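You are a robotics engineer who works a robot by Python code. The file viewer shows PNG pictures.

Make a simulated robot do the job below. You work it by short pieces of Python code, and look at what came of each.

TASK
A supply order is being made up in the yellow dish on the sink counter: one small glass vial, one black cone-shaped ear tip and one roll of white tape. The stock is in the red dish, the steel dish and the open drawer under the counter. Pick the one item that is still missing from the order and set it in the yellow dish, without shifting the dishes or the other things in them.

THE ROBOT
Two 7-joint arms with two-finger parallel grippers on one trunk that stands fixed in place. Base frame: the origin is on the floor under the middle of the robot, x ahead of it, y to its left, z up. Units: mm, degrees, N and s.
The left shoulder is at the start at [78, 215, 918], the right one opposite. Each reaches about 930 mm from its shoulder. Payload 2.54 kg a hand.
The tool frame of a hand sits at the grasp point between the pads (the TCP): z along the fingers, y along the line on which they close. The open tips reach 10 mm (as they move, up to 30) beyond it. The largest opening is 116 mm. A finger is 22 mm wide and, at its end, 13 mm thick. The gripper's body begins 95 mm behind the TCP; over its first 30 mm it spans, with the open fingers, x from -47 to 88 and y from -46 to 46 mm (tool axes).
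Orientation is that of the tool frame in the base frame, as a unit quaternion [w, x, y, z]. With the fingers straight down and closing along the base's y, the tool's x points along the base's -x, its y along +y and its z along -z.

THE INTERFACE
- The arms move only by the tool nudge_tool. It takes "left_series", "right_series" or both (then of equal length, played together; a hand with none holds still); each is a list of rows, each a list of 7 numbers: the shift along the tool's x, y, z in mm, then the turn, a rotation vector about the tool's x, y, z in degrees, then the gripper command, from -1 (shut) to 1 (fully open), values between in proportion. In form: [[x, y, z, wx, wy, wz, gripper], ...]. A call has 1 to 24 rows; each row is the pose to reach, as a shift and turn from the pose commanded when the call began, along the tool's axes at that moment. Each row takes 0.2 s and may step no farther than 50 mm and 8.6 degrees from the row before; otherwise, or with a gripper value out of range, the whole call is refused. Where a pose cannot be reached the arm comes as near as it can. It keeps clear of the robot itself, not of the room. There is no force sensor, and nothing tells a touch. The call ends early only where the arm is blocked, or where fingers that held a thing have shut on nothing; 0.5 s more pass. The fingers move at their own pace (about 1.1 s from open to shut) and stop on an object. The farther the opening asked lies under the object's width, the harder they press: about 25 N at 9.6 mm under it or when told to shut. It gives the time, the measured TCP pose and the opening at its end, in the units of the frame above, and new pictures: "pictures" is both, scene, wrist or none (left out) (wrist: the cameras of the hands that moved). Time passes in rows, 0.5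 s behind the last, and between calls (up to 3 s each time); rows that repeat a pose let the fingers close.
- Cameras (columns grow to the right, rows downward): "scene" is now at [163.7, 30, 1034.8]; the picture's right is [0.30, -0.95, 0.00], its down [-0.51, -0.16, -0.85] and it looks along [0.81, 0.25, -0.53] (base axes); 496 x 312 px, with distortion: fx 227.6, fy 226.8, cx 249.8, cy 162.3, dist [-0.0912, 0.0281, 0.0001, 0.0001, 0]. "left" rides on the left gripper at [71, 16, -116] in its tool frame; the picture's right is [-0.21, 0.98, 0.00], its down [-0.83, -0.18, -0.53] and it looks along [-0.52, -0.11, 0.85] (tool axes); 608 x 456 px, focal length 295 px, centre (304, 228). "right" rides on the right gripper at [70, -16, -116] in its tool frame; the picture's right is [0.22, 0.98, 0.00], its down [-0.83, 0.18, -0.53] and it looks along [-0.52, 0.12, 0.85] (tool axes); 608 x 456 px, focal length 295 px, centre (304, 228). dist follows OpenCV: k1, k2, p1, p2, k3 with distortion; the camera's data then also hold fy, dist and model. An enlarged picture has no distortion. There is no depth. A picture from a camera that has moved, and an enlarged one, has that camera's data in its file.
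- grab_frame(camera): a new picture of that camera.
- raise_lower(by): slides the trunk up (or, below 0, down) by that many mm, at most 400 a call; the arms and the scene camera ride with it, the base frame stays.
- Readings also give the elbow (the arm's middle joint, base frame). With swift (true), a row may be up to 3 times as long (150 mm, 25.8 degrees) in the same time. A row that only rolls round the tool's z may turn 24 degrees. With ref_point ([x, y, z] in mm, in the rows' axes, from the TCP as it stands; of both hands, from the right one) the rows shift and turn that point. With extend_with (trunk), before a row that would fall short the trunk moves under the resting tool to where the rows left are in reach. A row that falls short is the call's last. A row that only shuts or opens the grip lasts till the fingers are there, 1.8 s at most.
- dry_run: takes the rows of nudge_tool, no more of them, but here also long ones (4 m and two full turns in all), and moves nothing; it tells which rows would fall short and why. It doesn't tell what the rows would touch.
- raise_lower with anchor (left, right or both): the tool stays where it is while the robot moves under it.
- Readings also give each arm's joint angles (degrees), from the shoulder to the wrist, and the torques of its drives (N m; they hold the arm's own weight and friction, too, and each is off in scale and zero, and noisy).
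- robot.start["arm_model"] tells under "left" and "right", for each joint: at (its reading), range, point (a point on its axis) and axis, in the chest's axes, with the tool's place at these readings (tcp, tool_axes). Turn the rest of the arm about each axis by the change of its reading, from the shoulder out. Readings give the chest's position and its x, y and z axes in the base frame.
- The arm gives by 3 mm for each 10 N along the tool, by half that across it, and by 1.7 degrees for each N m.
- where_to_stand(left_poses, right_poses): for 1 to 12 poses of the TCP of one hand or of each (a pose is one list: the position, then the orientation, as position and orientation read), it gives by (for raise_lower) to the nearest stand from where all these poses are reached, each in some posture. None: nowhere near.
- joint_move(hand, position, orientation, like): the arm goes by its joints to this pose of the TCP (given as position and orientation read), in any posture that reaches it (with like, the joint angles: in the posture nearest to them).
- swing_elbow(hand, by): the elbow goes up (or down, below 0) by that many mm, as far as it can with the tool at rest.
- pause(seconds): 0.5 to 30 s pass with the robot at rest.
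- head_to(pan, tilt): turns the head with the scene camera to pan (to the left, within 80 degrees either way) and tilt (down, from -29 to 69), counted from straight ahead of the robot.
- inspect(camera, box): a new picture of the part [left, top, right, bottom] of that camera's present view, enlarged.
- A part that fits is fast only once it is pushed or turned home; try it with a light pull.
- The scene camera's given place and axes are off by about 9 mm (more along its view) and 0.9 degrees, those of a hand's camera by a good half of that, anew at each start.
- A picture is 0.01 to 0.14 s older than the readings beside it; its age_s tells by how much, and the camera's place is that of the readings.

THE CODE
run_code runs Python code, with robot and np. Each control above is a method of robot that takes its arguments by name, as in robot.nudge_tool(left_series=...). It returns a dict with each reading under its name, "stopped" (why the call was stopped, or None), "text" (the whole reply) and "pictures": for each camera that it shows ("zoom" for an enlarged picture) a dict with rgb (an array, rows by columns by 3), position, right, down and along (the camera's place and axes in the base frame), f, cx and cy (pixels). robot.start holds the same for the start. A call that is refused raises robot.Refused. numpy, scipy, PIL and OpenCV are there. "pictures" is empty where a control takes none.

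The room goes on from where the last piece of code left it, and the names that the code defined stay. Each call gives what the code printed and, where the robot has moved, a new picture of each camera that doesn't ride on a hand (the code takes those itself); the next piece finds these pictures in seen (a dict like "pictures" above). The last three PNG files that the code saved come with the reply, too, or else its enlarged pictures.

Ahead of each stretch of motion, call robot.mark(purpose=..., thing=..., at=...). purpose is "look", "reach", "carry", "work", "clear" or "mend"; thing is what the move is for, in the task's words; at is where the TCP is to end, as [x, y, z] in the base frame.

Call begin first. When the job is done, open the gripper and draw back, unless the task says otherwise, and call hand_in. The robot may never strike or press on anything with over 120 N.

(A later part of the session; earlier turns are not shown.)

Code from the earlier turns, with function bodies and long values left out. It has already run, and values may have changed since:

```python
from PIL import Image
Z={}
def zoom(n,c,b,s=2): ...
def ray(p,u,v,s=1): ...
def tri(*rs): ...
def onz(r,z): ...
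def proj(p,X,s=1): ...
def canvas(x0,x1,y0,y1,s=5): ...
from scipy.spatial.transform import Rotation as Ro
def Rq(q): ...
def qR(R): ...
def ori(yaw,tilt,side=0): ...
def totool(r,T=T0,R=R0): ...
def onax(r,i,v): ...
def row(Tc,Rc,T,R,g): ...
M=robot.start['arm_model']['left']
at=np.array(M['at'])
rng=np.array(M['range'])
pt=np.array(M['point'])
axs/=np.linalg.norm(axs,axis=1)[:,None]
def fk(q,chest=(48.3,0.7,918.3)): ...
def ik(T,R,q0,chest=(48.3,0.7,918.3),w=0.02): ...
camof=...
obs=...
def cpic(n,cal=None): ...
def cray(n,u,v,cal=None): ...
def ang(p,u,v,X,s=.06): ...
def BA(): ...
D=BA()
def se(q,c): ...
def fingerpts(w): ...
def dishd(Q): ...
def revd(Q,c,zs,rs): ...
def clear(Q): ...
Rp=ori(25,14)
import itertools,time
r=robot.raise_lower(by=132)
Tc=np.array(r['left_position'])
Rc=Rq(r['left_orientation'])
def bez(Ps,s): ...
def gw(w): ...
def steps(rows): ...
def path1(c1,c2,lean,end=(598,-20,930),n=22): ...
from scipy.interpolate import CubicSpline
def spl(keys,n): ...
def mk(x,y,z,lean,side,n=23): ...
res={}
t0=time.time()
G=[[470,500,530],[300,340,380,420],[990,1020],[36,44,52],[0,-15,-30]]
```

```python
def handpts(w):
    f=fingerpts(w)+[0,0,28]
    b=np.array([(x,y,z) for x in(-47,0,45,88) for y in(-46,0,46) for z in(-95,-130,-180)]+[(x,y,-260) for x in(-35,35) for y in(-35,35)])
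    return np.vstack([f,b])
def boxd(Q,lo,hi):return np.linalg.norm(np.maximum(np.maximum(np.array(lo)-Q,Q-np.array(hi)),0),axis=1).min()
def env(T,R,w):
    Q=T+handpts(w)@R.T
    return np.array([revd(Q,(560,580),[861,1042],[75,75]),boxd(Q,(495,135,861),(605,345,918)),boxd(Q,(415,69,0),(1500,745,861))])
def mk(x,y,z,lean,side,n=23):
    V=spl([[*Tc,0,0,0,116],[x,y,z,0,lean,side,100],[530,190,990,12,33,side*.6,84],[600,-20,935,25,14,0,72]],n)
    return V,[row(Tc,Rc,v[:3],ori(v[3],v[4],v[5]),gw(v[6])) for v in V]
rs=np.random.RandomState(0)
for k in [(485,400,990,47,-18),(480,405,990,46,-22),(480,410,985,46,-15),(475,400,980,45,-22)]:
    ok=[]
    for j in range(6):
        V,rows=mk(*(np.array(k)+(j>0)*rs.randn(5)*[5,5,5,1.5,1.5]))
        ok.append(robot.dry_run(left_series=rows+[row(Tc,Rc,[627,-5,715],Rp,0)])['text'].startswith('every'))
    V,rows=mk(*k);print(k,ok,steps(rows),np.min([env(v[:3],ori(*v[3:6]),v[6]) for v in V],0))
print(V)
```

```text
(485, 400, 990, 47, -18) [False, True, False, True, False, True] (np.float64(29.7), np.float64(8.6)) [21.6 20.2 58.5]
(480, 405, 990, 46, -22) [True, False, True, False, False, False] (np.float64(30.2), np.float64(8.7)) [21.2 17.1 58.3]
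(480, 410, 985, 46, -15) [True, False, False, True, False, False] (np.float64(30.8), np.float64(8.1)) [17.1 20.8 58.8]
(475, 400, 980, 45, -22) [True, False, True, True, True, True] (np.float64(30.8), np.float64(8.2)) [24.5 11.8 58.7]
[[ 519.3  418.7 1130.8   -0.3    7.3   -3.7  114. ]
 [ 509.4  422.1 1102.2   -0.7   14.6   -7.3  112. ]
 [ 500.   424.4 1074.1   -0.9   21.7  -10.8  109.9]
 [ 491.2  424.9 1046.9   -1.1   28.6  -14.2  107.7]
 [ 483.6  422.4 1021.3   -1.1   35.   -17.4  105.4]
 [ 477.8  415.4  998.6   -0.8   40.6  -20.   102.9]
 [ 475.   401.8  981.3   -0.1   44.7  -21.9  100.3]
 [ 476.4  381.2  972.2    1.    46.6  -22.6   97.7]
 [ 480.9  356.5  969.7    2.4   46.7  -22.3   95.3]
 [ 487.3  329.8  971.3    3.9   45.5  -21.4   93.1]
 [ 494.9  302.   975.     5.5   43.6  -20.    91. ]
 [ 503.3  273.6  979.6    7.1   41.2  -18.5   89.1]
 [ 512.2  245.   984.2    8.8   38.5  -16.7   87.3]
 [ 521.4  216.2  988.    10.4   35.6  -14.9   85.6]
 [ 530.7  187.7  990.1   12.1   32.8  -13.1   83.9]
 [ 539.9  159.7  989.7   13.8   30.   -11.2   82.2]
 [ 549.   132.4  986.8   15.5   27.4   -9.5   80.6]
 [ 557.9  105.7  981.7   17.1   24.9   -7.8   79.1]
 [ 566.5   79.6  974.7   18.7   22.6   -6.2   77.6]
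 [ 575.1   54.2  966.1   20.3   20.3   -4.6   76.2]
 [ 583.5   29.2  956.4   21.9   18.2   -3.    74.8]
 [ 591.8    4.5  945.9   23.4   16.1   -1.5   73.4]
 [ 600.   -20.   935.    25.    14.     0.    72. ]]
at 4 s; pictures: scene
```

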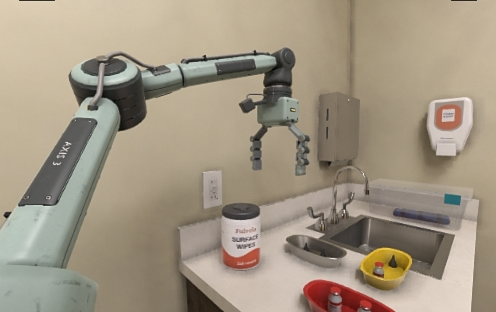

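```python
ch=np.array([48.5,.4,1050.])
Ks=[np.array([[0,-a[2],a[1]],[a[2],0,-a[0]],[-a[1],a[0],0]]) for a in axs]
def fkN(Q):
    Q=np.atleast_2d(Q);n=len(Q);R=np.tile(np.eye(3),(n,1,1));t=np.zeros((n,3));pts=[]
    for i in range(7):
        pts.append(R@pt[i]+t);a=np.radians(Q[:,i]-at[i])[:,None,None]
        Ri=np.eye(3)+np.sin(a)*Ks[i]+(1-np.cos(a))*(Ks[i]@Ks[i])
        t=np.einsum('nij,nj->ni',R,pt[i]-Ri@pt[i])+t;R=R@Ri
    return R@np.array(M['tcp'])+t+ch,R@np.array(M['tool_axes']).T,np.stack(pts,1)+ch
HP=np.array([(x,y,z) for x in(-12,12) for y in(-80,0,80) for z in(10,-65)]+[(x,y,z) for x in(-30,88) for y in(-46,46) for z in(-95,-150)])
qn=np.array(r['left_joint angles'])
def clr(Q):
    T,R,pp=fkN(Q);H=T[:,None]+np.einsum('nij,kj->nki',R,HP)
    tub=np.hypot(np.maximum(np.hypot(H[...,0]-560,H[...,1]-580)-75,0),np.maximum(H[...,2]-1042,0)).min(1)
    bx=lambda H,lo,hi:np.linalg.norm(np.maximum(np.maximum(np.array(lo)-H,H-np.array(hi)),0),axis=-1).min(1)
    A=np.concatenate([H,np.stack([pp[:,3]*(1-s)+pp[:,5]*s for s in np.linspace(0,1,5)],1)],1)
    return T,R,np.stack([tub,bx(H,(495,135,0),(605,345,918)),bx(H,(415,69,0),(1500,745,861)),745-50-A[...,1].max(1),bx(A,(220,-190,1200),(360,-25,1500))-40,bx(A,(-100,-130,0),(190,130,1330))-50],1)
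def jp(qs,n=16):return np.vstack([qs[0]]+[a+(b-a)*np.linspace(0,1,n+1)[1:,None] for a,b in zip(qs,qs[1:])])
Tend=np.array([600,-20,940.])
from scipy.optimize import minimize
def cost(x,legs,show=False):
    qs=[qn]+list(x.reshape(legs,7));T,R,c=clr(jp(qs))
    Rs=Ro.from_matrix(R);L=np.linalg.norm(np.diff(T,axis=0),axis=1).sum();A=np.degrees((Rs[:-1].inv()*Rs[1:]).magnitude()).sum()
    eL=np.linalg.norm(T[-1]-Tend);eA=np.degrees(Ro.from_matrix(R[-1].T@Rp).magnitude())
    pen=(np.maximum(60-c,0)**2).sum()*.1
    for k in range(legs):
        t=T[16*k:16*k+17];u=t[-1]-t[0];s=np.clip((t-t[0])@u/(u@u),0,1);dv=np.linalg.norm(t-t[0]-s[:,None]*u,axis=1)
        pen+=(np.maximum(dv-160,0)**2).sum()*.1+(np.maximum(min(t[0,2],t[-1,2])-25-t[:,2],0)**2).sum()*.1
    if show:print(x.reshape(legs,7),'L',L,'A',A,'end',eL,eA,'pen',pen,c.min(0));print(np.c_[T,R[:,:,2]*10][::2])
    return L+2*A+pen+((eL+2*eA) if legs==1 else .05*eL**2+.5*eA**2)
bnd=[(a+6,b-6) for a,b in rng]
s1=minimize(cost,np.array([155,40,-100,100,100,-100,60.]),args=(1,),bounds=bnd,method='L-BFGS-B');cost(s1.x,1,True)
s2=minimize(cost,np.array([60,70,-20,110,110,-100,20,117,10,-98,78,102,-93,91.]),args=(2,),bounds=bnd*2,method='L-BFGS-B');cost(s2.x,2,True)
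```

```text
[[ -25.4  137.7   37.    67.3  129.1 -105.9    9.3]] L 8.050907584424124 A 0.4521290526452669 end 483.56517677233745 28.19325032534382 pen 0.0 [106.  227.8 284.8 200.9 345.8 262.2]
[[ 528.9  414.1 1159.6    0.     0.   -10. ]
 [ 529.1  413.2 1159.1    0.     0.   -10. ]
 [ 529.3  412.3 1158.7    0.     0.   -10. ]
 [ 529.4  411.4 1158.2    0.     0.   -10. ]
 [ 529.6  410.5 1157.8    0.     0.   -10. ]
 [ 529.7  409.6 1157.3    0.     0.   -10. ]
 [ 529.8  408.8 1156.9    0.     0.   -10. ]
 [ 530.   407.9 1156.4    0.     0.   -10. ]
 [ 530.1  407.  1156.     0.     0.   -10. ]]
[[  48.7   78.    10.6  131.6  114.2 -101.3   70.5]
 [ 107.6   15.1  -92.1   86.3   92.1  -91.9   94.9]] L 724.4125494607698 A 119.14123675613786 end 16.934849719470787 3.2491900755405365 pen 3.5110541339182006 [104.   54.9  76.7 129.5  72.1  76.9]
[[ 528.9  414.1 1159.6    0.     0.   -10. ]
 [ 488.7  439.  1160.8    0.6   -0.3  -10. ]
 [ 454.4  450.5 1152.     1.1   -0.7   -9.9]
 [ 427.9  448.4 1137.5    1.7   -1.2   -9.8]
 [ 409.5  433.3 1121.5    2.4   -1.7   -9.6]
 [ 397.4  406.3 1107.7    3.1   -2.2   -9.3]
 [ 388.9  369.5 1098.6    3.8   -2.7   -8.9]
 [ 380.5  325.2 1094.9    4.5   -3.2   -8.4]
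 [ 369.   276.5 1095.6    5.2   -3.6   -7.7]
 [ 407.8  254.4 1088.2    4.4   -4.8   -7.6]
 [ 445.8  218.6 1077.6    3.4   -5.6   -7.6]
 [ 479.1  171.3 1063.5    2.4   -5.8   -7.8]
 [ 505.5  117.5 1045.4    1.6   -5.5   -8.2]
 [ 525.4   64.8 1022.5    1.1   -4.7   -8.8]
 [ 542.6   21.3  995.9    1.    -3.3   -9.4]
 [ 562.6   -6.4  969.9    1.5   -1.5   -9.8]
 [ 590.6  -14.8  953.1    2.5    0.6   -9.7]]
at 4 s; pictures: none, as the robot has not moved
```

```python
qm,qe=s2.x.reshape(2,7)
Tm,Rm,_=fkN(qm);Tend=np.array([596,-18,955.])
qe,e=ik(Tend,Rp,qe,ch)
robot.mark(purpose='reach',thing='roll of white tape',at=Tend.tolist())
r=robot.joint_move(hand='left',position=Tm[0].tolist(),orientation=qR(Rm[0]),like=qm.tolist());print(r['text'])
qn=np.array(r['left_joint angles']);c=clr(jp([qn,qe]))[2].min(0);print(c)
if r['stopped'] is None and c.min()>40:
    r=robot.joint_move(hand='left',position=Tend.tolist(),orientation=qR(Rp),like=qe.tolist());print(r['text'])
def frame(n,c):
    p=robot.grab_frame(camera=c)['pictures'][c];Z[n]=p;camof[n]=c[0]
    im=Image.fromarray(p['rgb']);im.resize((im.width*2,im.height*2),Image.LANCZOS).save(n+'.png')
frame('L2','left');frame('R2','right')
```

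```text
clock: 7.0
left_position: [369.4, 276.4, 1094.4]
left_orientation: [0.249, -0.122, 0.934, -0.223]
left_width: 116.0
left_joint angles: [57.2, 101.5, -9.4, 131.7, 123.9, -80.3, 59.3]
left_joint torques: [3.62, 5.95, 5.51, -5.5, -0.02, 1.24, -0.08]
left_elbow: [29.7, 562.6, 1101.1]
right_position: [315.3, -106.9, 1229.2]
right_orientation: [0.001, 0.001, 1.0, 0.002]
right_width: 116.0
right_joint angles: [147.8, 34.6, -86.7, 96.4, -34.0, 115.2, -103.0]
right_joint torques: [9.67, -2.63, 5.02, -5.14, 0.21, -0.23, 0.08]
right_elbow: [236.1, -397.5, 1302.5]
trunk travel left (down, up): [-287.0, 2.0]
chest position: [47.4, 0.0, 1049.5]
chest axes: [[1.0, 0.0, 0.0], [0.0, 1.0, 0.0], [0.0, 0.0, 1.0]]
head pan, tilt: [47.9, 4.9]
[196.1  32.9  79.3 129.5 108.7  76.2]
at 7 s; pictures: scene, L2.png, R2.png
```

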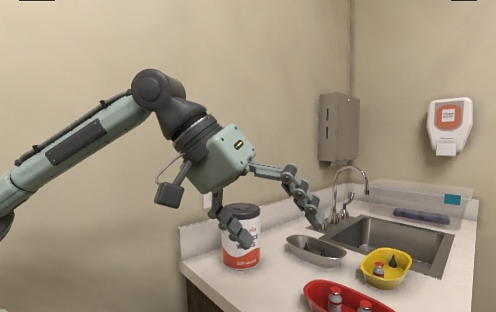

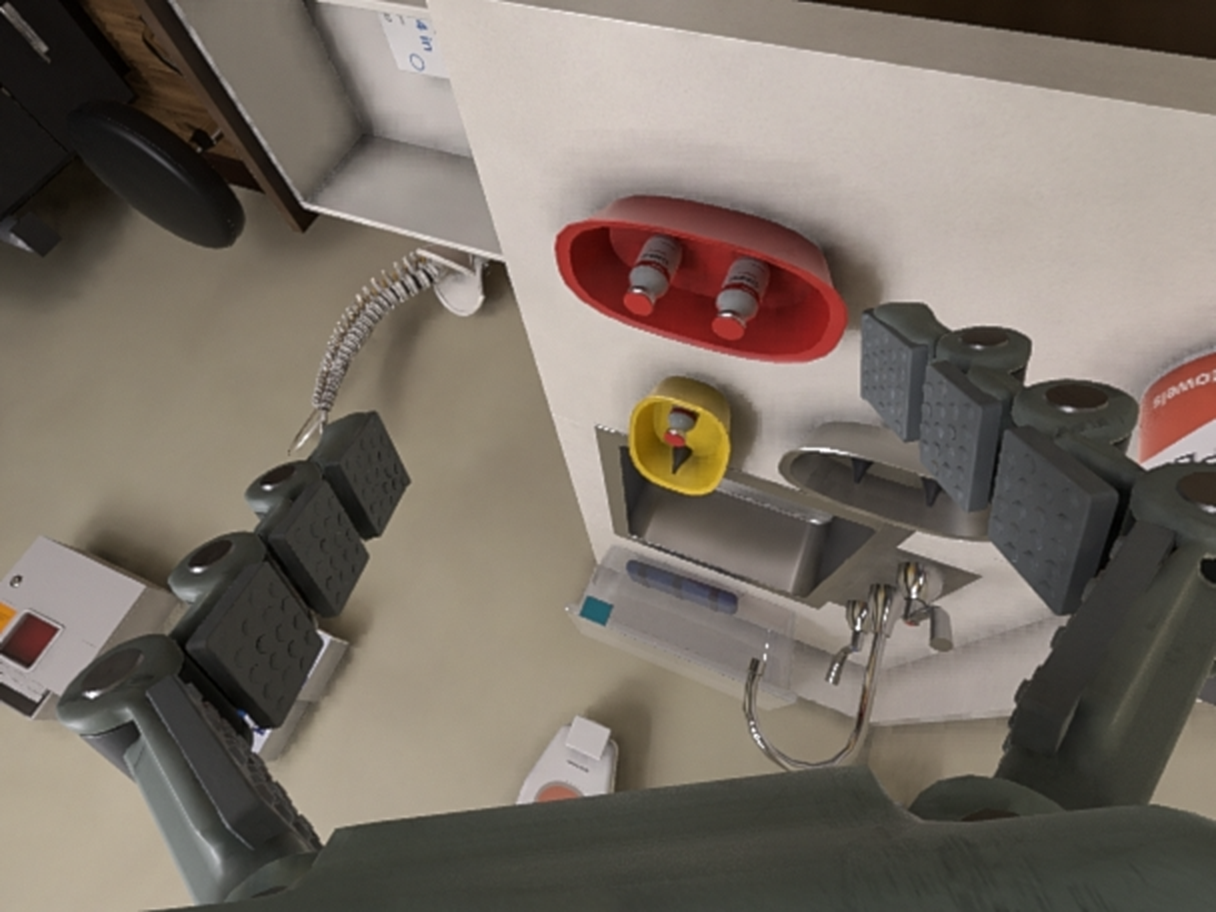

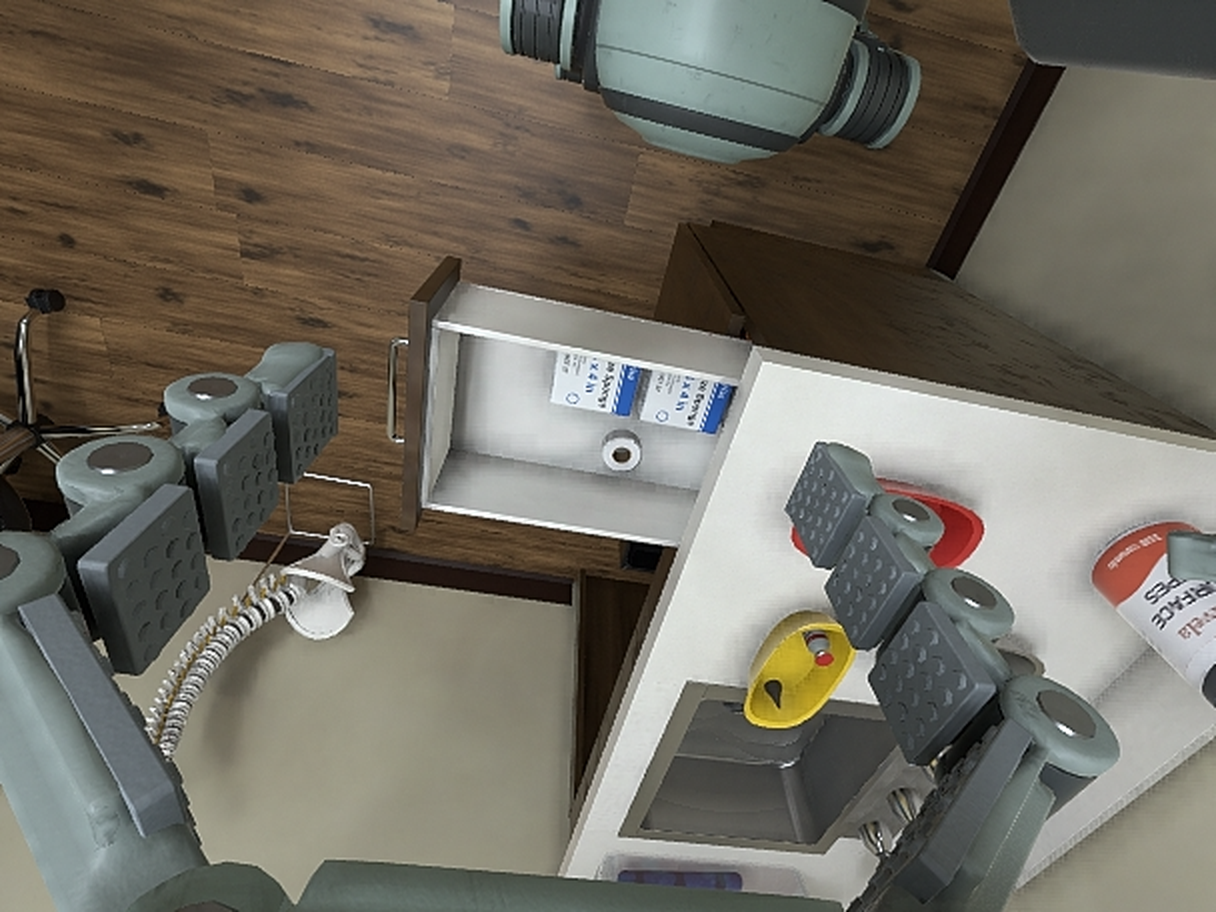

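```python
zoom('l2a','left',[270,130,430,250])
zoom('r2d','right',[260,165,400,270])
zoom('r2y','right',[335,290,445,372])
Tc=np.array(r['left_position']);Rc=Rq(r['left_orientation'])
def slerp(Ra,Rb,s):return Ra@Ro.from_rotvec(Ro.from_matrix(Ra.T@Rb).as_rotvec()*s).as_matrix()
n=14
ps=[(bez([Tc,(560,20,1080),Tend],s),slerp(Rc,Rp,s),gw(116-44*s)) for s in np.arange(1,n+1)/n]
rows=[row(Tc,Rc,*p) for p in ps];print(steps(rows),np.min([env(p[0],p[1],58*(p[2]+1)) for p in ps],0))
extra=[([627,-5,715],Rp),([627,-5,960],Rp),([776,232,950],ori(55,14)),([783,238,900],ori(55,14))]
print(robot.dry_run(left_series=rows+[row(Tc,Rc,*e,0) for e in extra])['text'])
for z in [955,975,995]:
    q,e=ik(np.array([590,-22,z]),Rp,qe,ch);print(z,q,clr(jp([qn,q]))[2].min(0))
```

```text
l2a {'position': array([ 248.5,  307.1, 1149.6]), 'right': array([ 0.1,  0.9, -0.4]), 'down': array([0.4, 0.3, 0.8]), 'along': array([ 0.9, -0.2, -0.4]), 'f': 1120.3, 'cx': 129.2, 'cy': 372.4, 'age_s': 0.073} (456, 608, 3)
r2d {'position': array([ 246. , -121.5, 1345.9]), 'right': array([-0.2,  1. ,  0. ]), 'down': array([0.8, 0.2, 0.5]), 'along': array([ 0.5,  0.1, -0.8]), 'f': 1280.4, 'cx': 191.1, 'cy': 273.6, 'age_s': 0.078} (456, 608, 3)
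r2y {'position': array([ 246. , -121.5, 1345.9]), 'right': array([-0.2,  1. ,  0. ]), 'down': array([0.8, 0.2, 0.5]), 'along': array([ 0.5,  0.1, -0.8]), 'f': 1629.6, 'cx': -171.3, 'cy': -341.3, 'age_s': 0.078} (456, 608, 3)
(np.float64(44.4), np.float64(2.5)) [239.7  89.8  79.1]
left hand would fall short: row 9, 10, 11, 12, 13, 14, 15, 16, 17, 18 (row 9: joint 2 at its end (1 is at the shoulder); short by 21.0 mm and 2.0 degrees; another posture of the arm reaches the last pose; with extend_with the robot looks for a place from which the rows are in reach)
955 [108.1  11.8 -92.6  82.4  93.4 -94.7  94.7] [197.7  35.4  80.2 129.5 103.6  76.2]
975 [109.6  11.5 -91.6  81.   94.6 -96.3  93.7] [197.3  47.4  97.5 129.5  97.4  76.2]
995 [111.1  11.  -90.7  79.4  95.7 -97.9  92.6] [196.8  60.3 114.5 129.6  86.4  76.2]
at 7 s; pictures: scene, l2a.png, r2d.png, r2y.png
```

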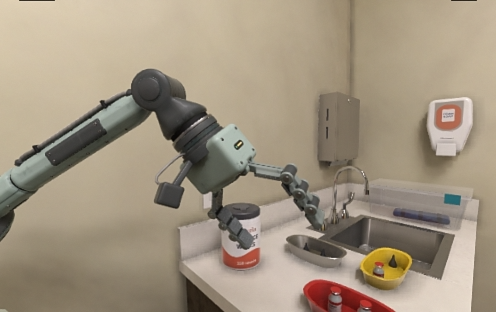

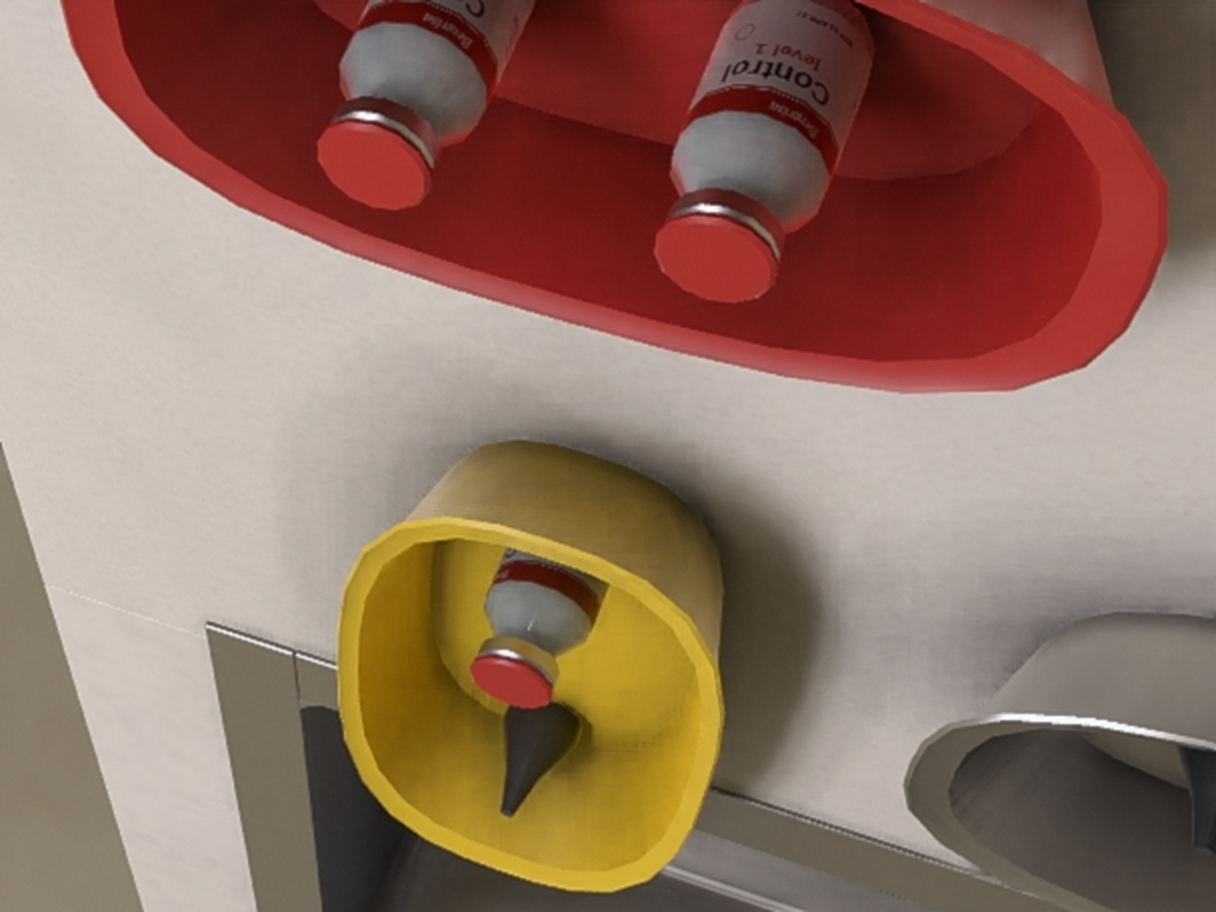

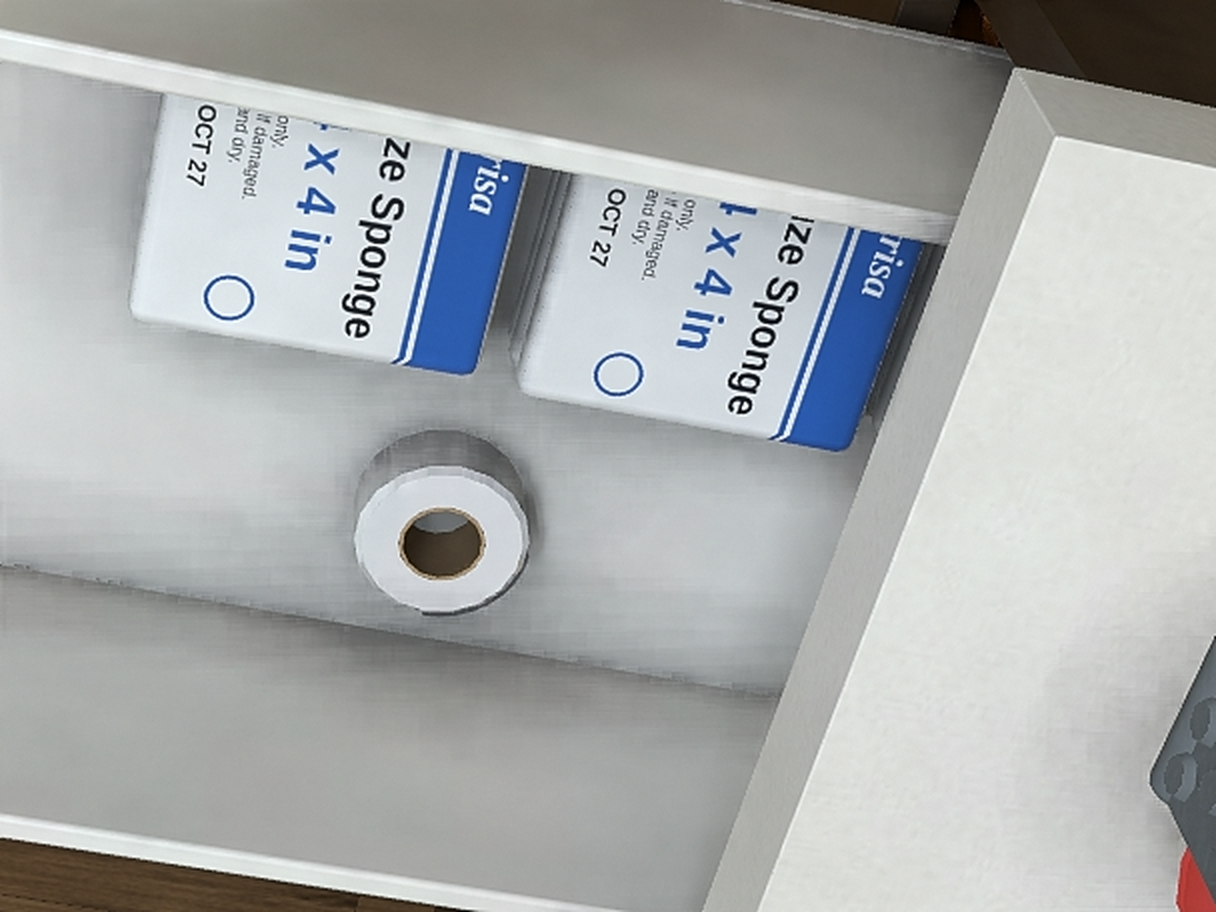

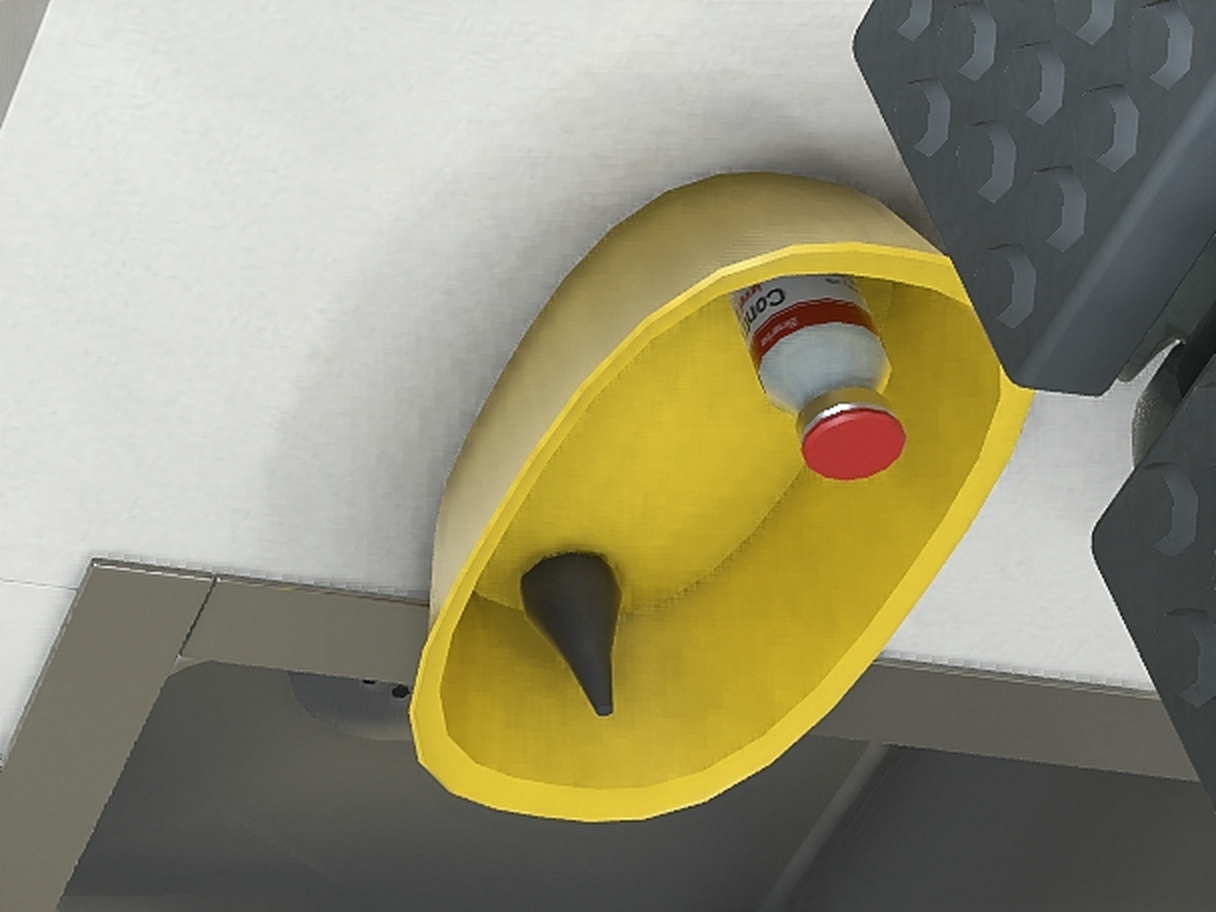

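```python
Tend=np.array([590,-22,1000.])
cs=[]
for d in [-20,-10,0,10,20]:
    q,e=ik(Tend,Rp,qe+d*np.array([.7,0,-1,0,.9,.7,0]),ch);c=clr(jp([qn,q]))[2].min(0);cs.append(c.min());print(q,c)
assert min(cs)>30
qe,e=ik(Tend,Rp,qe+5*np.array([.7,0,-1,0,.9,.7,0]),ch)
robot.mark(purpose='reach',thing='roll of white tape',at=Tend.tolist())
r=robot.joint_move(hand='left',position=Tend.tolist(),orientation=qR(Rp),like=qe.tolist());print(r['text'])
frame('L3','left')
u,v=proj(cpic('L3'),D['tape']);zoom('l3d','left',[int(u-100),int(v-75),int(u+100),int(v+75)])
```

```text
[  97.6    8.6  -70.8   78.9   78.8 -112.5   91.7] [179.7  58.7 115.7 129.6  85.7  76.2]
[ 104.4   10.3  -80.5   78.9   87.5 -105.4   92.6] [189.   61.  117.7 129.6  85.7  76.2]
[111.5  10.9 -90.4  78.9  96.  -98.3  92.3] [196.6  63.6 118.5 129.6  84.   76.2]
[ 118.5   10.2 -100.3   78.9  104.4  -91.3   91.1] [205.   66.5 117.3 129.6  80.8  76.2]
[ 125.1    8.5 -109.8   78.9  112.7  -84.7   88.9] [211.2  71.8 114.2 129.6  72.3  76.2]
clock: 10.7
left_position: [589.9, -22.5, 998.9]
left_orientation: [0.118, -0.218, 0.968, 0.027]
left_width: 116.0
left_joint angles: [112.7, 10.9, -92.4, 78.8, 97.6, -96.9, 92.3]
left_joint torques: [17.3, 2.61, 7.94, -2.66, -0.44, 0.3, 0.01]
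left_elbow: [401.2, 262.2, 1181.5]
right_position: [315.4, -106.8, 1229.0]
right_orientation: [0.001, 0.001, 1.0, 0.002]
right_width: 116.0
right_joint angles: [147.9, 34.6, -87.1, 96.6, -34.0, 115.0, -103.1]
right_joint torques: [9.69, -2.01, 5.01, -5.6, 0.24, -0.17, 0.06]
right_elbow: [235.3, -396.3, 1306.2]
trunk travel left (down, up): [-287.0, 2.0]
chest position: [47.3, -0.7, 1050.8]
chest axes: [[1.0, 0.0, 0.0], [0.0, 1.0, 0.0001], [0.0, -0.0001, 1.0]]
head pan, tilt: [47.9, 4.9]
l3d {'position': array([ 497.1,  -48.9, 1095.7]), 'right': array([-0.2,  1. ,  0.1]), 'down': array([0.7, 0.1, 0.7]), 'along': array([ 0.7,  0.2, -0.7]), 'f': 896.3, 'cx': 319.2, 'cy': 687.0, 'age_s': 0.085} (456, 608, 3)
at 11 s; pictures: scene, L3.png, l3d.png
```

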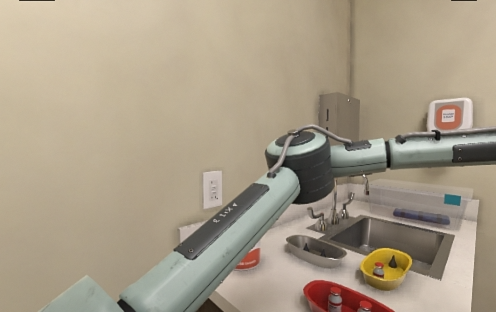

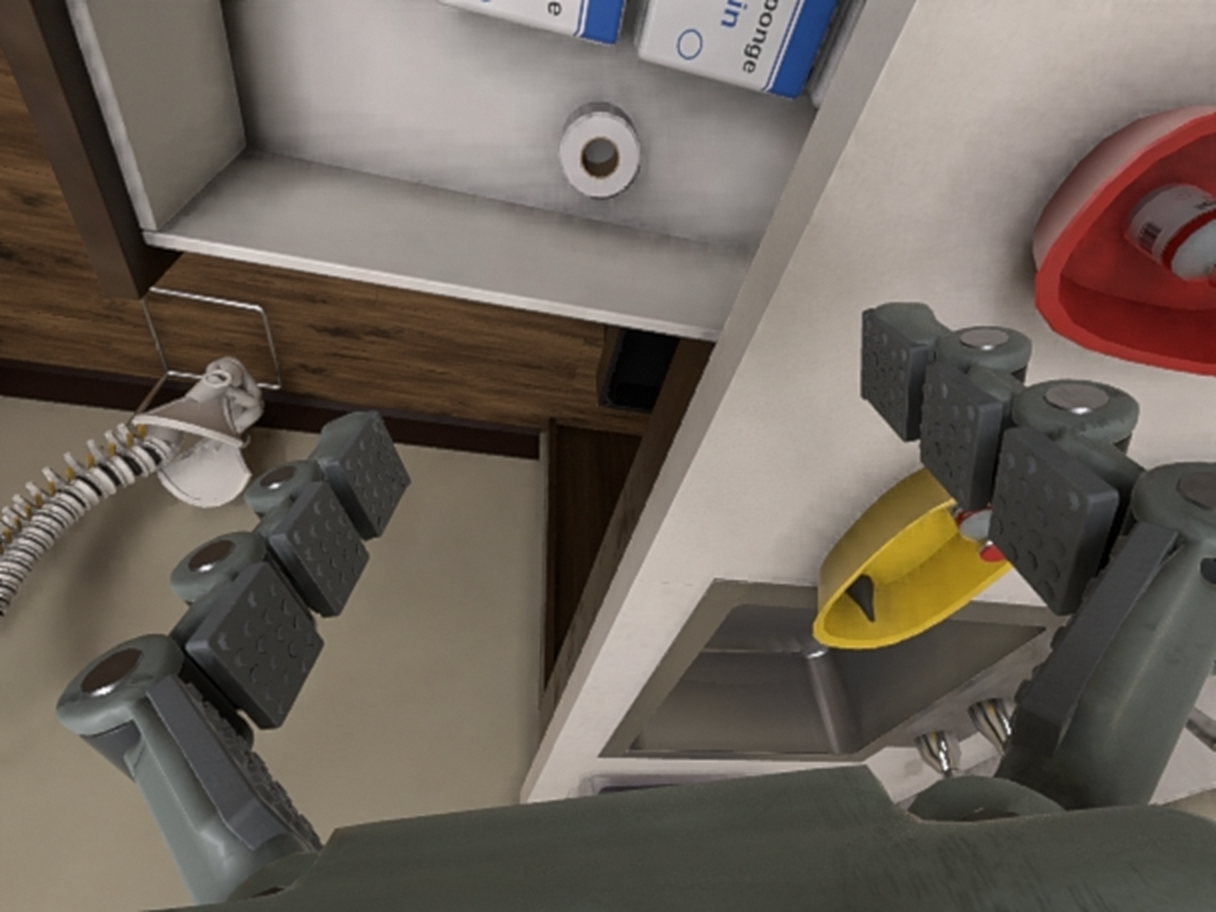

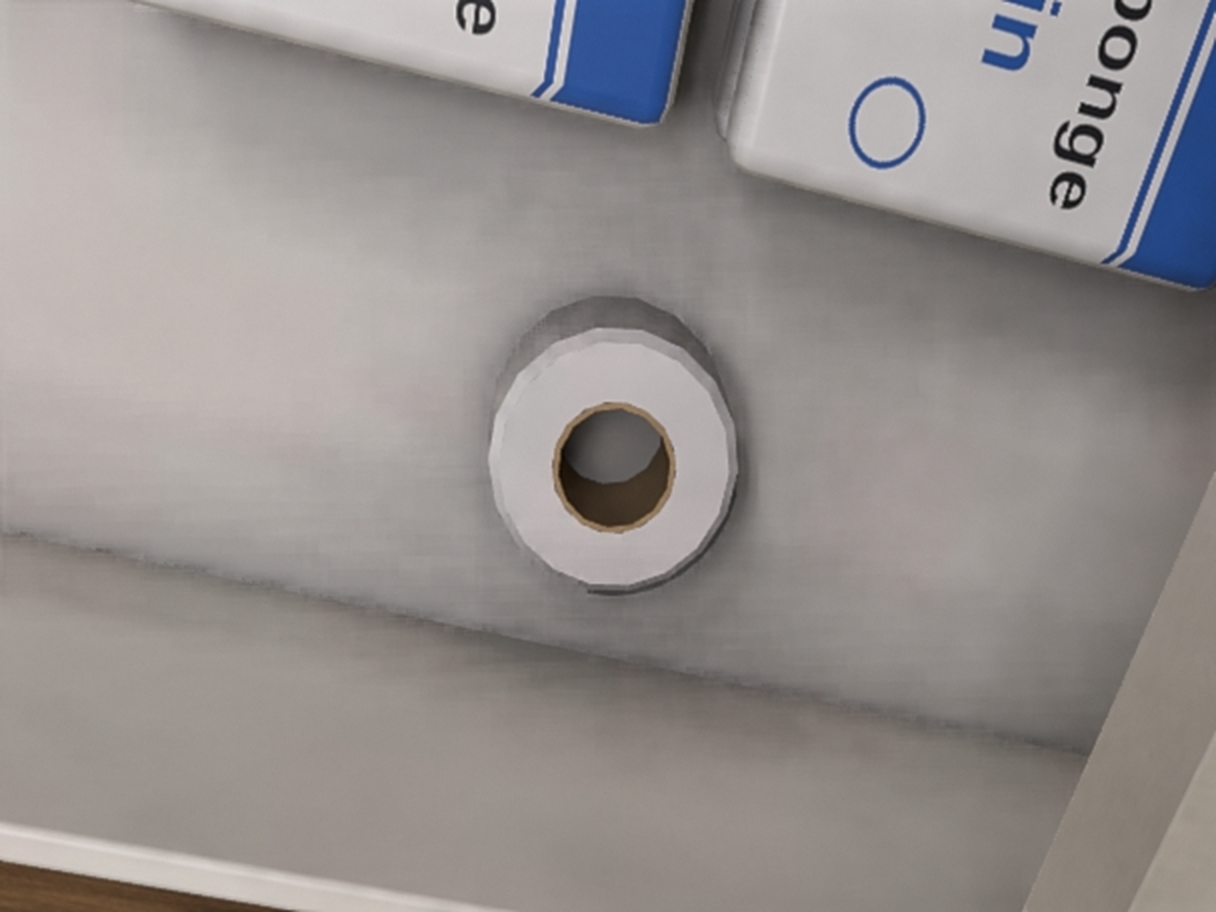

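```python
zoom('l3y','left',[345,225,505,345])
camof.update(l2a='l',r2d='r',r2y='r',l3d='l',l3y='l')
obs['vial']+=[('l2a',512,682),('r2y',854,445)]
obs['tip']+=[('l2a',508,813),('r2y',604,713),('L3',872,620)]
obs['tape']+=[('r2d',442,543),('l3d',614,467)]
obs['rv1']+=[('l2a',373,165)];obs['rv2']+=[('l2a',715,258)]
obs['sink']+=[('l2a',206,623),('r2y',92,559),('L3',715,578)]
obs['cc']+=[('r2d',1057,137)];obs['ccb']+=[('r2d',1015,68)]
obs['dff']+=[('L3',247,148),('L2',364,136)]
obs['o2']=[('rd',758,425),('r2d',618,374),('l3d',887,122)]
obs['o1']=[('rd',296,341),('r2d',229,298),('L2',417,62)]
obs['b1']=[('rd',502,413),('r2d',402,366),('l3d',548,100)]
D=BA()
Tc=Tend.copy();Rc=Rp.copy()
for t,ex in [(14,0),(14,2),(14,4),(12,4)]:
    Rd=Ro.from_euler('y',-ex,degrees=True).as_matrix()@ori(55,t)
    extra=[([627,-5,715],Rp),([620,-15,960],Rp),([776,232,965],Rd),([783,238,900],Rd)]
    print(t,ex,robot.dry_run(left_series=[row(Tc,Rc,*e,0) for e in extra])['text'])
```

```text
l3y {'position': array([ 497.1,  -48.9, 1095.7]), 'right': array([-0.2,  1. ,  0.1]), 'down': array([0.7, 0.1, 0.7]), 'along': array([ 0.7,  0.2, -0.7]), 'f': 1120.3, 'cx': -155.8, 'cy': 11.4, 'age_s': 0.085} (456, 608, 3)
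s [-3.02, -2.19, 0.28, -0.17, 0.59, -0.05]
l [-2.13, 5.99, -0.88, -0.39, 0.1, 0.25]
r [4.29, -3.37, -3.63, -0.13, 0.75, 0.52]
cost 19.89424661792566 273 2.5019905983479784 pins [ 12.6  70.7 -18.7  12.7  71.2 -42.7  12.8  71.9 -66.6  11.   58.5   7.9]
vial [720.1 240.6 919.8] [1.  0.7 1.2]
tip [836.4 237.1 901.5] [1.2 0.8 1.3]
tape [632.1  -3.  706.6] [1.2 0.7 1.8]
cc [414.9  69.2 863.8] [1.2 0.9 2. ]
ccb [414.8  69.1 827.6] [1.2 0.7 1.6]
dn [ 462.5 -229.2  805.4] [2.5 1.9 3.2]
df [ 684.6 -228.6  804. ] [5.6 2.4 4.2]
dff [ 681.1 -222.8  683.8] [2.3 1.4 3.2]
sink [852.5 126.8 865.8] [1.4 1.  1.5]
rv1 [549.8 210.1 919.7] [0.8 0.6 1. ]
rv2 [549.9 270.1 919.8] [0.7 0.6 1. ]
o2 [561.1  31.  717.2] [1.1 0.9 2.7]
o1 [559.6 -80.4 717.6] [1.7 0.8 2.8]
b1 [571.7 -28.8 714.9] [1.2 0.7 2.7]
14 0 every row is in reach
14 2 every row is in reach
14 4 every row is in reach
12 4 every row is in reach
at 11 s; pictures: scene, l3y.png
```

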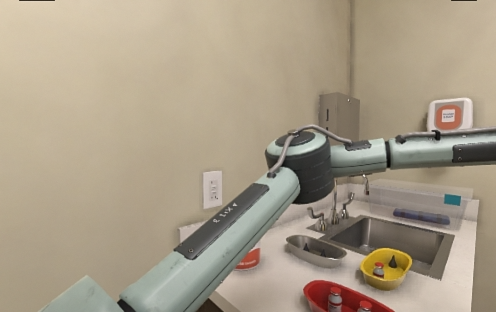

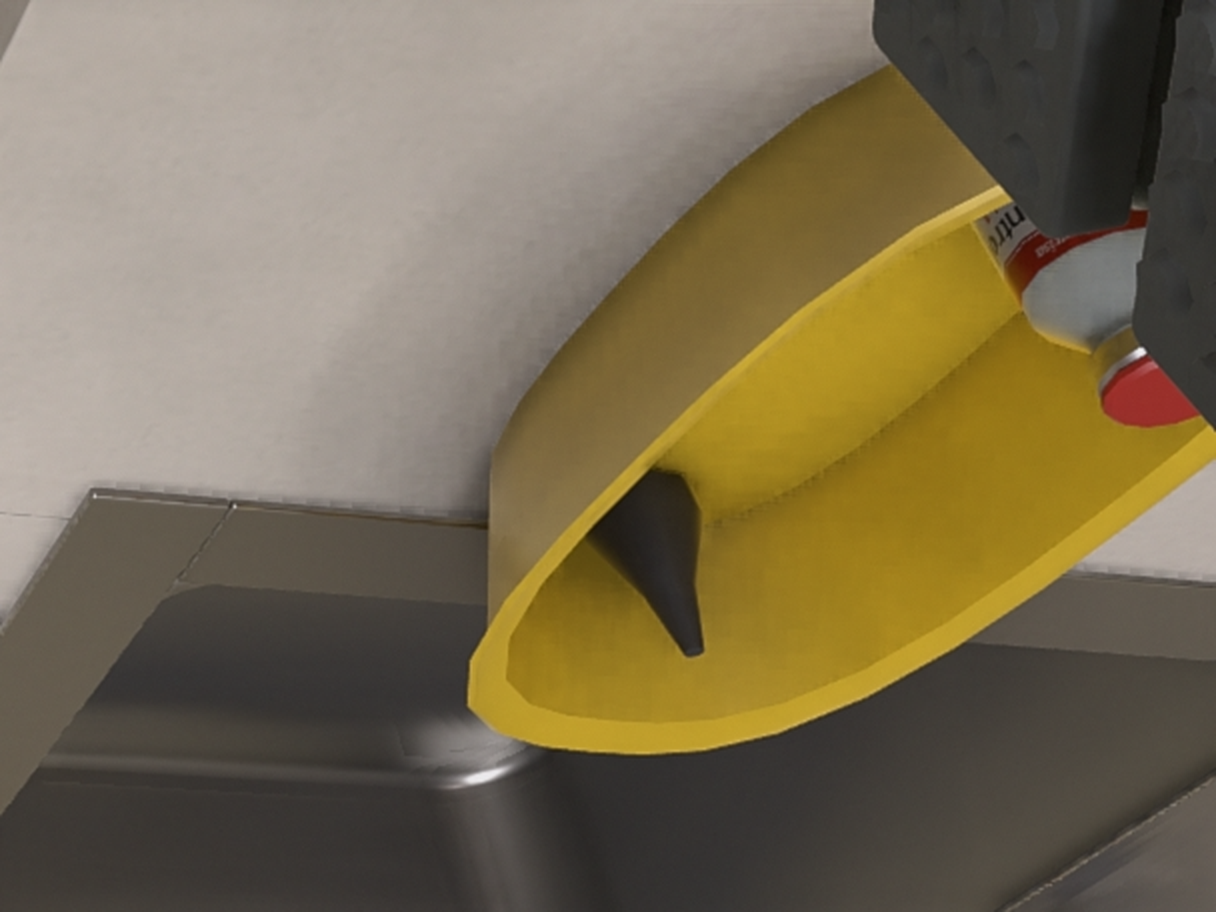

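```python
def go(ps,check=True):
    global Tc,Rc,r
    rows=[row(Tc,Rc,*p) for p in ps];print('steps',steps(rows))
    if check:
        tx=robot.dry_run(left_series=rows)['text'];assert tx.startswith('every'),tx
    r=robot.nudge_tool(left_series=rows);print(r['text'])
    Tc=np.array(ps[-1][0],float);Rc=ps[-1][1]
    print('err',np.array(r['left_position'])-Tc,Ro.from_matrix(Rq(r['left_orientation'])@Rc.T).as_rotvec(degrees=True))
Tg=np.array([632,-3,700.])-17*Rp[:,2];Tpre=Tg-42*Rp[:,2]
n=9;ease=lambda s:.35*s+.65*(3*s*s-2*s**3)
robot.mark(purpose='reach',thing='roll of white tape',at=Tg.tolist())
go([(Tc+(Tpre-Tc)*ease(i/n),Rp,gw(max(70,116-16*i))) for i in range(1,n+1)])
frame('L4','left');zoom('l4d','left',[160,100,440,310])
```

```text
steps (np.float64(35.9), np.float64(0.0))
clock: 13.0
left_position: [618.2, -7.2, 756.9]
left_orientation: [0.119, -0.215, 0.969, 0.027]
left_width: 69.5
left_joint angles: [93.8, 11.6, -105.8, 80.9, 81.9, -77.0, 96.2]
left_joint torques: [18.36, 1.03, 8.57, -0.64, -0.39, 0.18, -0.01]
left_elbow: [423.5, 265.8, 1062.1]
right_position: [315.4, -107.0, 1229.2]
right_orientation: [0.001, 0.001, 1.0, 0.002]
right_width: 116.0
right_joint angles: [148.0, 34.6, -87.1, 96.4, -33.9, 115.1, -103.2]
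right_joint torques: [10.04, -2.58, 4.97, -5.09, 0.26, -0.23, 0.07]
right_elbow: [237.3, -397.5, 1301.6]
left joints allow a turn about the tool's z of: [260.0, -80.0]
trunk travel left (down, up): [-287.0, 2.0]
chest position: [48.4, 0.9, 1049.0]
chest axes: [[1.0, 0.0, 0.0001], [0.0, 1.0, 0.0], [-0.0001, 0.0, 1.0]]
head pan, tilt: [47.9, 4.9]
err [-0.9  1.8 -0.3] [0.1 0.  0. ]
l4d {'position': array([524.2, -34.8, 854.3]), 'right': array([-0.2,  1. ,  0.1]), 'down': array([0.7, 0.1, 0.7]), 'along': array([ 0.7,  0.2, -0.7]), 'f': 640.2, 'cx': 312.7, 'cy': 277.9, 'age_s': 0.095} (456, 608, 3)
at 13 s; pictures: scene, L4.png, l4d.png
```

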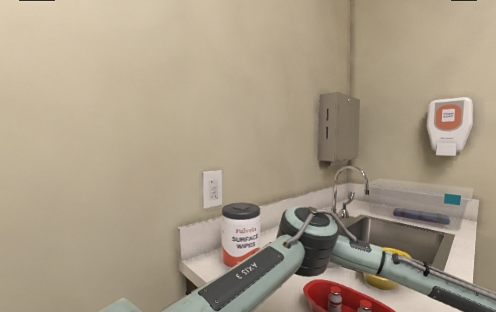

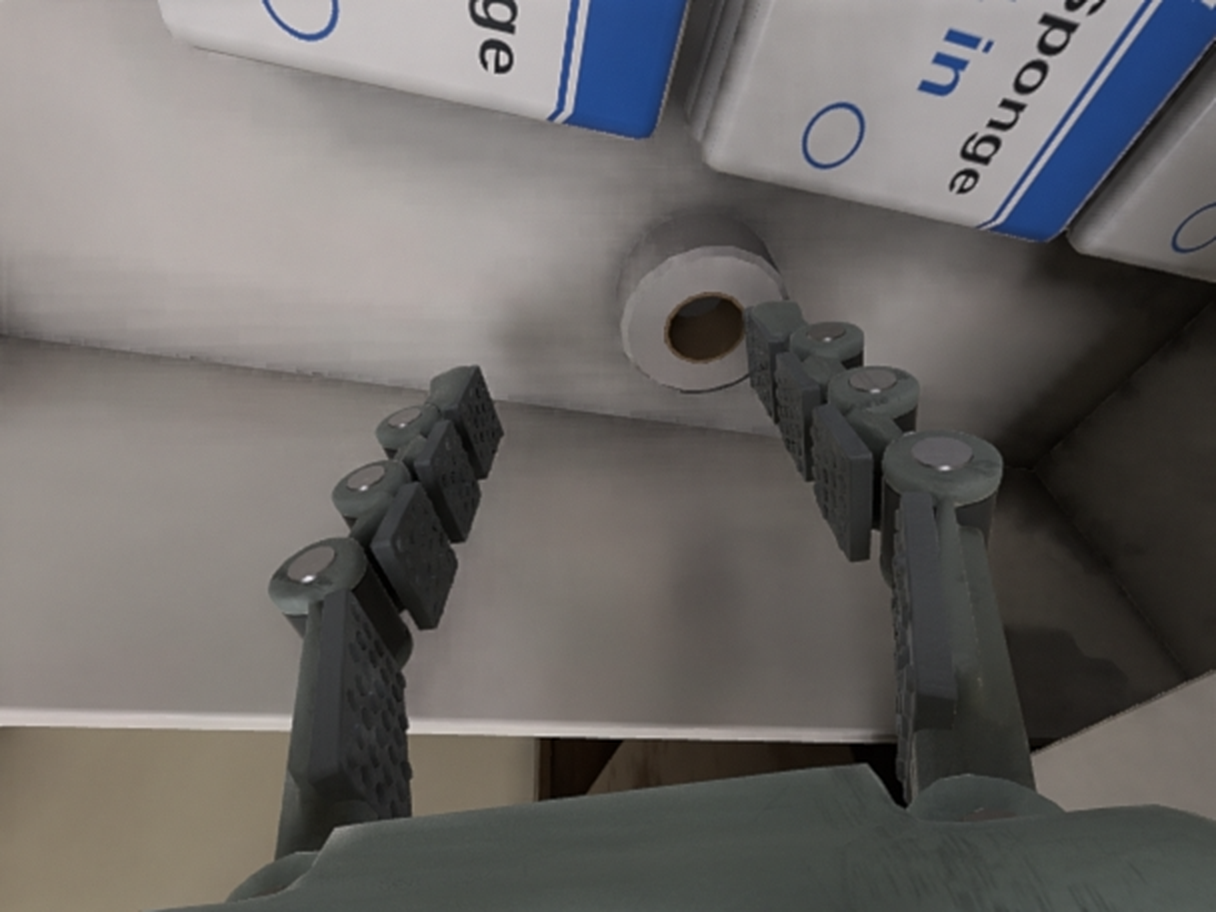

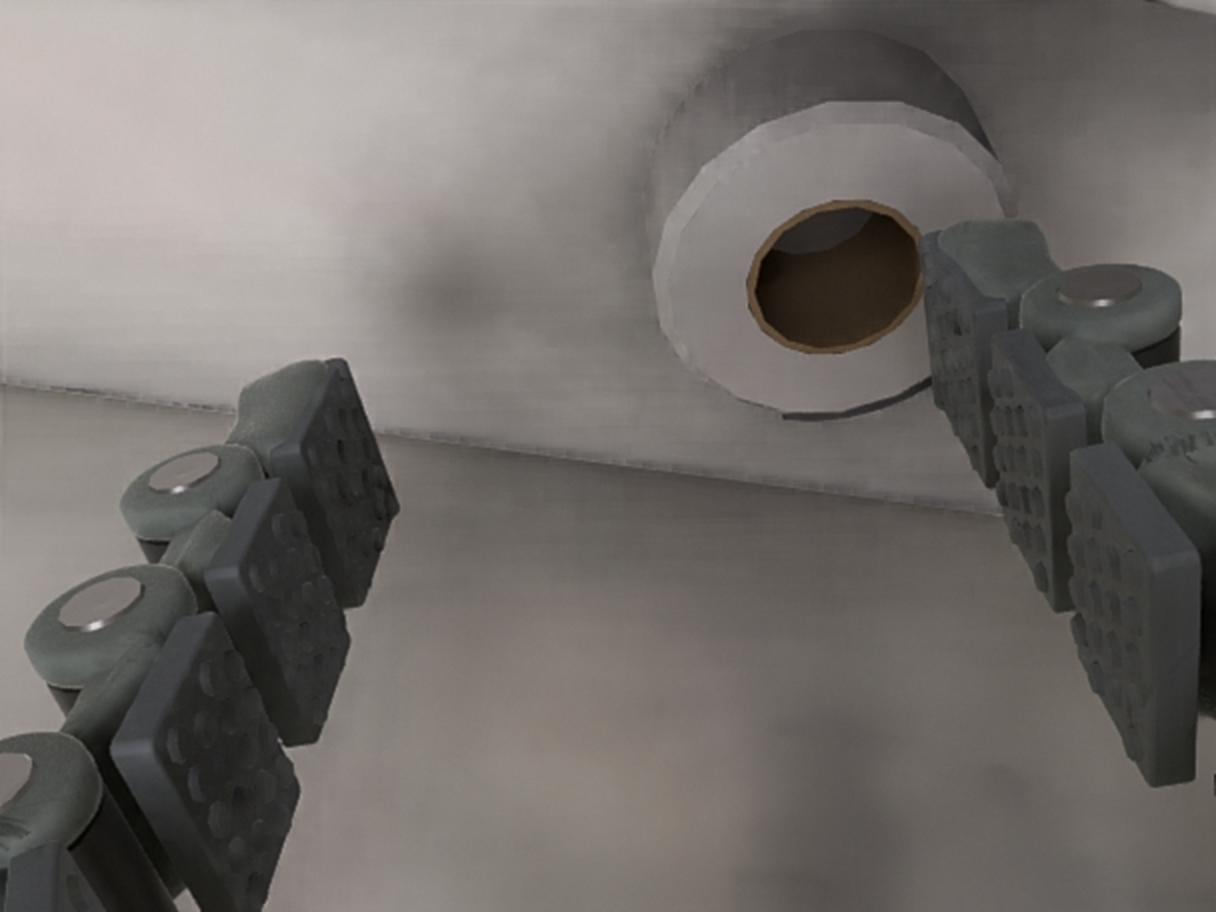

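```python
camof['l4d']='l'
print('pred',proj(cpic('l4d'),D['tape'],2),proj(cpic('L4'),D['o2'],2))
obs['tape']+=[('l4d',837,279)];obs['o2']+=[('L4',833,136)];obs['b1']+=[('L4',557,123)]
obs['tip'][-1]=('l3y',693,653);obs['sink'][-1]=('l3y',92,488)
D=BA()
Tm=np.array(r['left_position']);Rm=Rq(r['left_orientation'])
print('tape in tool',Rm.T@(D['tape']-Tm))
for nm,uv,x in [('tip-',(343,359),11),('tip-',(399,510),-11),('tip+',(921,238),11),('pin-',(185,469),12.6),('pin+',(1099,282),12.6),('pin2-',(102,600),12.7)]:
    print(nm,onax(totool(cray('l4d',*uv),Tm,Rm),0,x))
zt=D['tape'][2]
E=np.array([onz(cray('l4d',u,v),zt-1.5) for u,v in [(653,272),(665,222),(703,166),(760,124),(830,101),(900,102),(960,122),(998,163),(660,325)]]);print(np.linalg.norm(E[:,:2]-D['tape'][:2],axis=1))
for h in (20,23,26):
    E=np.array([onz(cray('l4d',u,v),zt-h) for u,v in [(737,52),(800,31),(865,31),(925,52),(775,252),(812,255),(848,242),(872,217)]]);print(h,np.linalg.norm(E[:,:2]-D['tape'][:2],axis=1))
E=np.array([onz(cray('l4d',u,v),zt) for u,v in [(783,417),(835,419),(885,405),(928,383),(756,285),(820,347),(850,207)]]);print(np.linalg.norm(E[:,:2]-D['tape'][:2],axis=1),E-D['tape'])
```

```text
pred [629.1 308.3] [827.8 136.5]
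s [-3.15, -1.93, 0.4, -0.14, 0.58, -0.05]
l [-2.32, 5.85, -0.86, -0.37, 0.15, 0.26]
r [4.23, -3.57, -3.61, -0.13, 0.79, 0.51]
cost 98.07216735439859 282 53.83461858250456 pins [ 12.8  70.6 -18.7  12.9  71.1 -42.7  13.1  71.8 -66.5  11.1  58.6   8.3]
vial [719.8 240.9 919.8] [0.9 0.6 1. ]
tip [836.2 237.4 901.7] [0.9 0.7 1.1]
tape [630.7  -2.4 708.1] [1.5 0.7 2. ]
cc [414.7  69.3 863.8] [1.1 0.9 1.9]
ccb [414.6  69.2 827.7] [1.2 0.7 1.6]
dn [ 462.4 -228.9  805.2] [2.5 1.8 3.2]
df [ 684.3 -228.2  804. ] [5.6 2.3 4.2]
dff [ 681.  -222.5  683.7] [2.2 1.4 3. ]
sink [852.2 127.2 865.6] [1.1 0.9 1.2]
rv1 [549.6 210.2 919.6] [0.8 0.6 0.9]
rv2 [549.7 270.3 919.7] [0.7 0.5 0.9]
o2 [560.3  31.1 718.5] [0.9 0.9 2.3]
o1 [559.5 -80.1 717.3] [1.7 0.8 2.7]
b1 [571.2 -28.9 715.5] [1.  0.6 2.7]
tape in tool [-1.1 -1.  50.6]
tip- [ 11.  -35.5  23.7]
tip- [-11.  -35.5  23.5]
tip+ [11.  35.  22.4]
pin- [ 12.6 -47.7  -2.2]
pin+ [12.6 47.3 -3.1]
pin2- [ 12.7 -48.3 -26.6]
[ 5.5 13.5 22.8 31.1 38.5 44.6 49.5 52.3  5.5]
20 [31.5 38.5 44.4 49.4 23.6 29.5 34.6 37.7]
23 [30.6 37.8 44.1 49.5 24.6 30.6 35.6 38.5]
26 [29.6 37.2 43.8 49.5 25.8 31.8 36.7 39.4]
[31.3 38.3 43.4 47.4 17.2 28.4 32.5] [[ 15.7  27.1   0. ]
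 [ 14.7  35.3   0. ]
 [ 10.7  42.1   0. ]
 [  5.4  47.1   0. ]
 [ -6.9  15.8   0. ]
 [  1.9  28.4   0. ]
 [-21.2  24.7   0. ]]
at 13 s; pictures: none, as the robot has not moved
```

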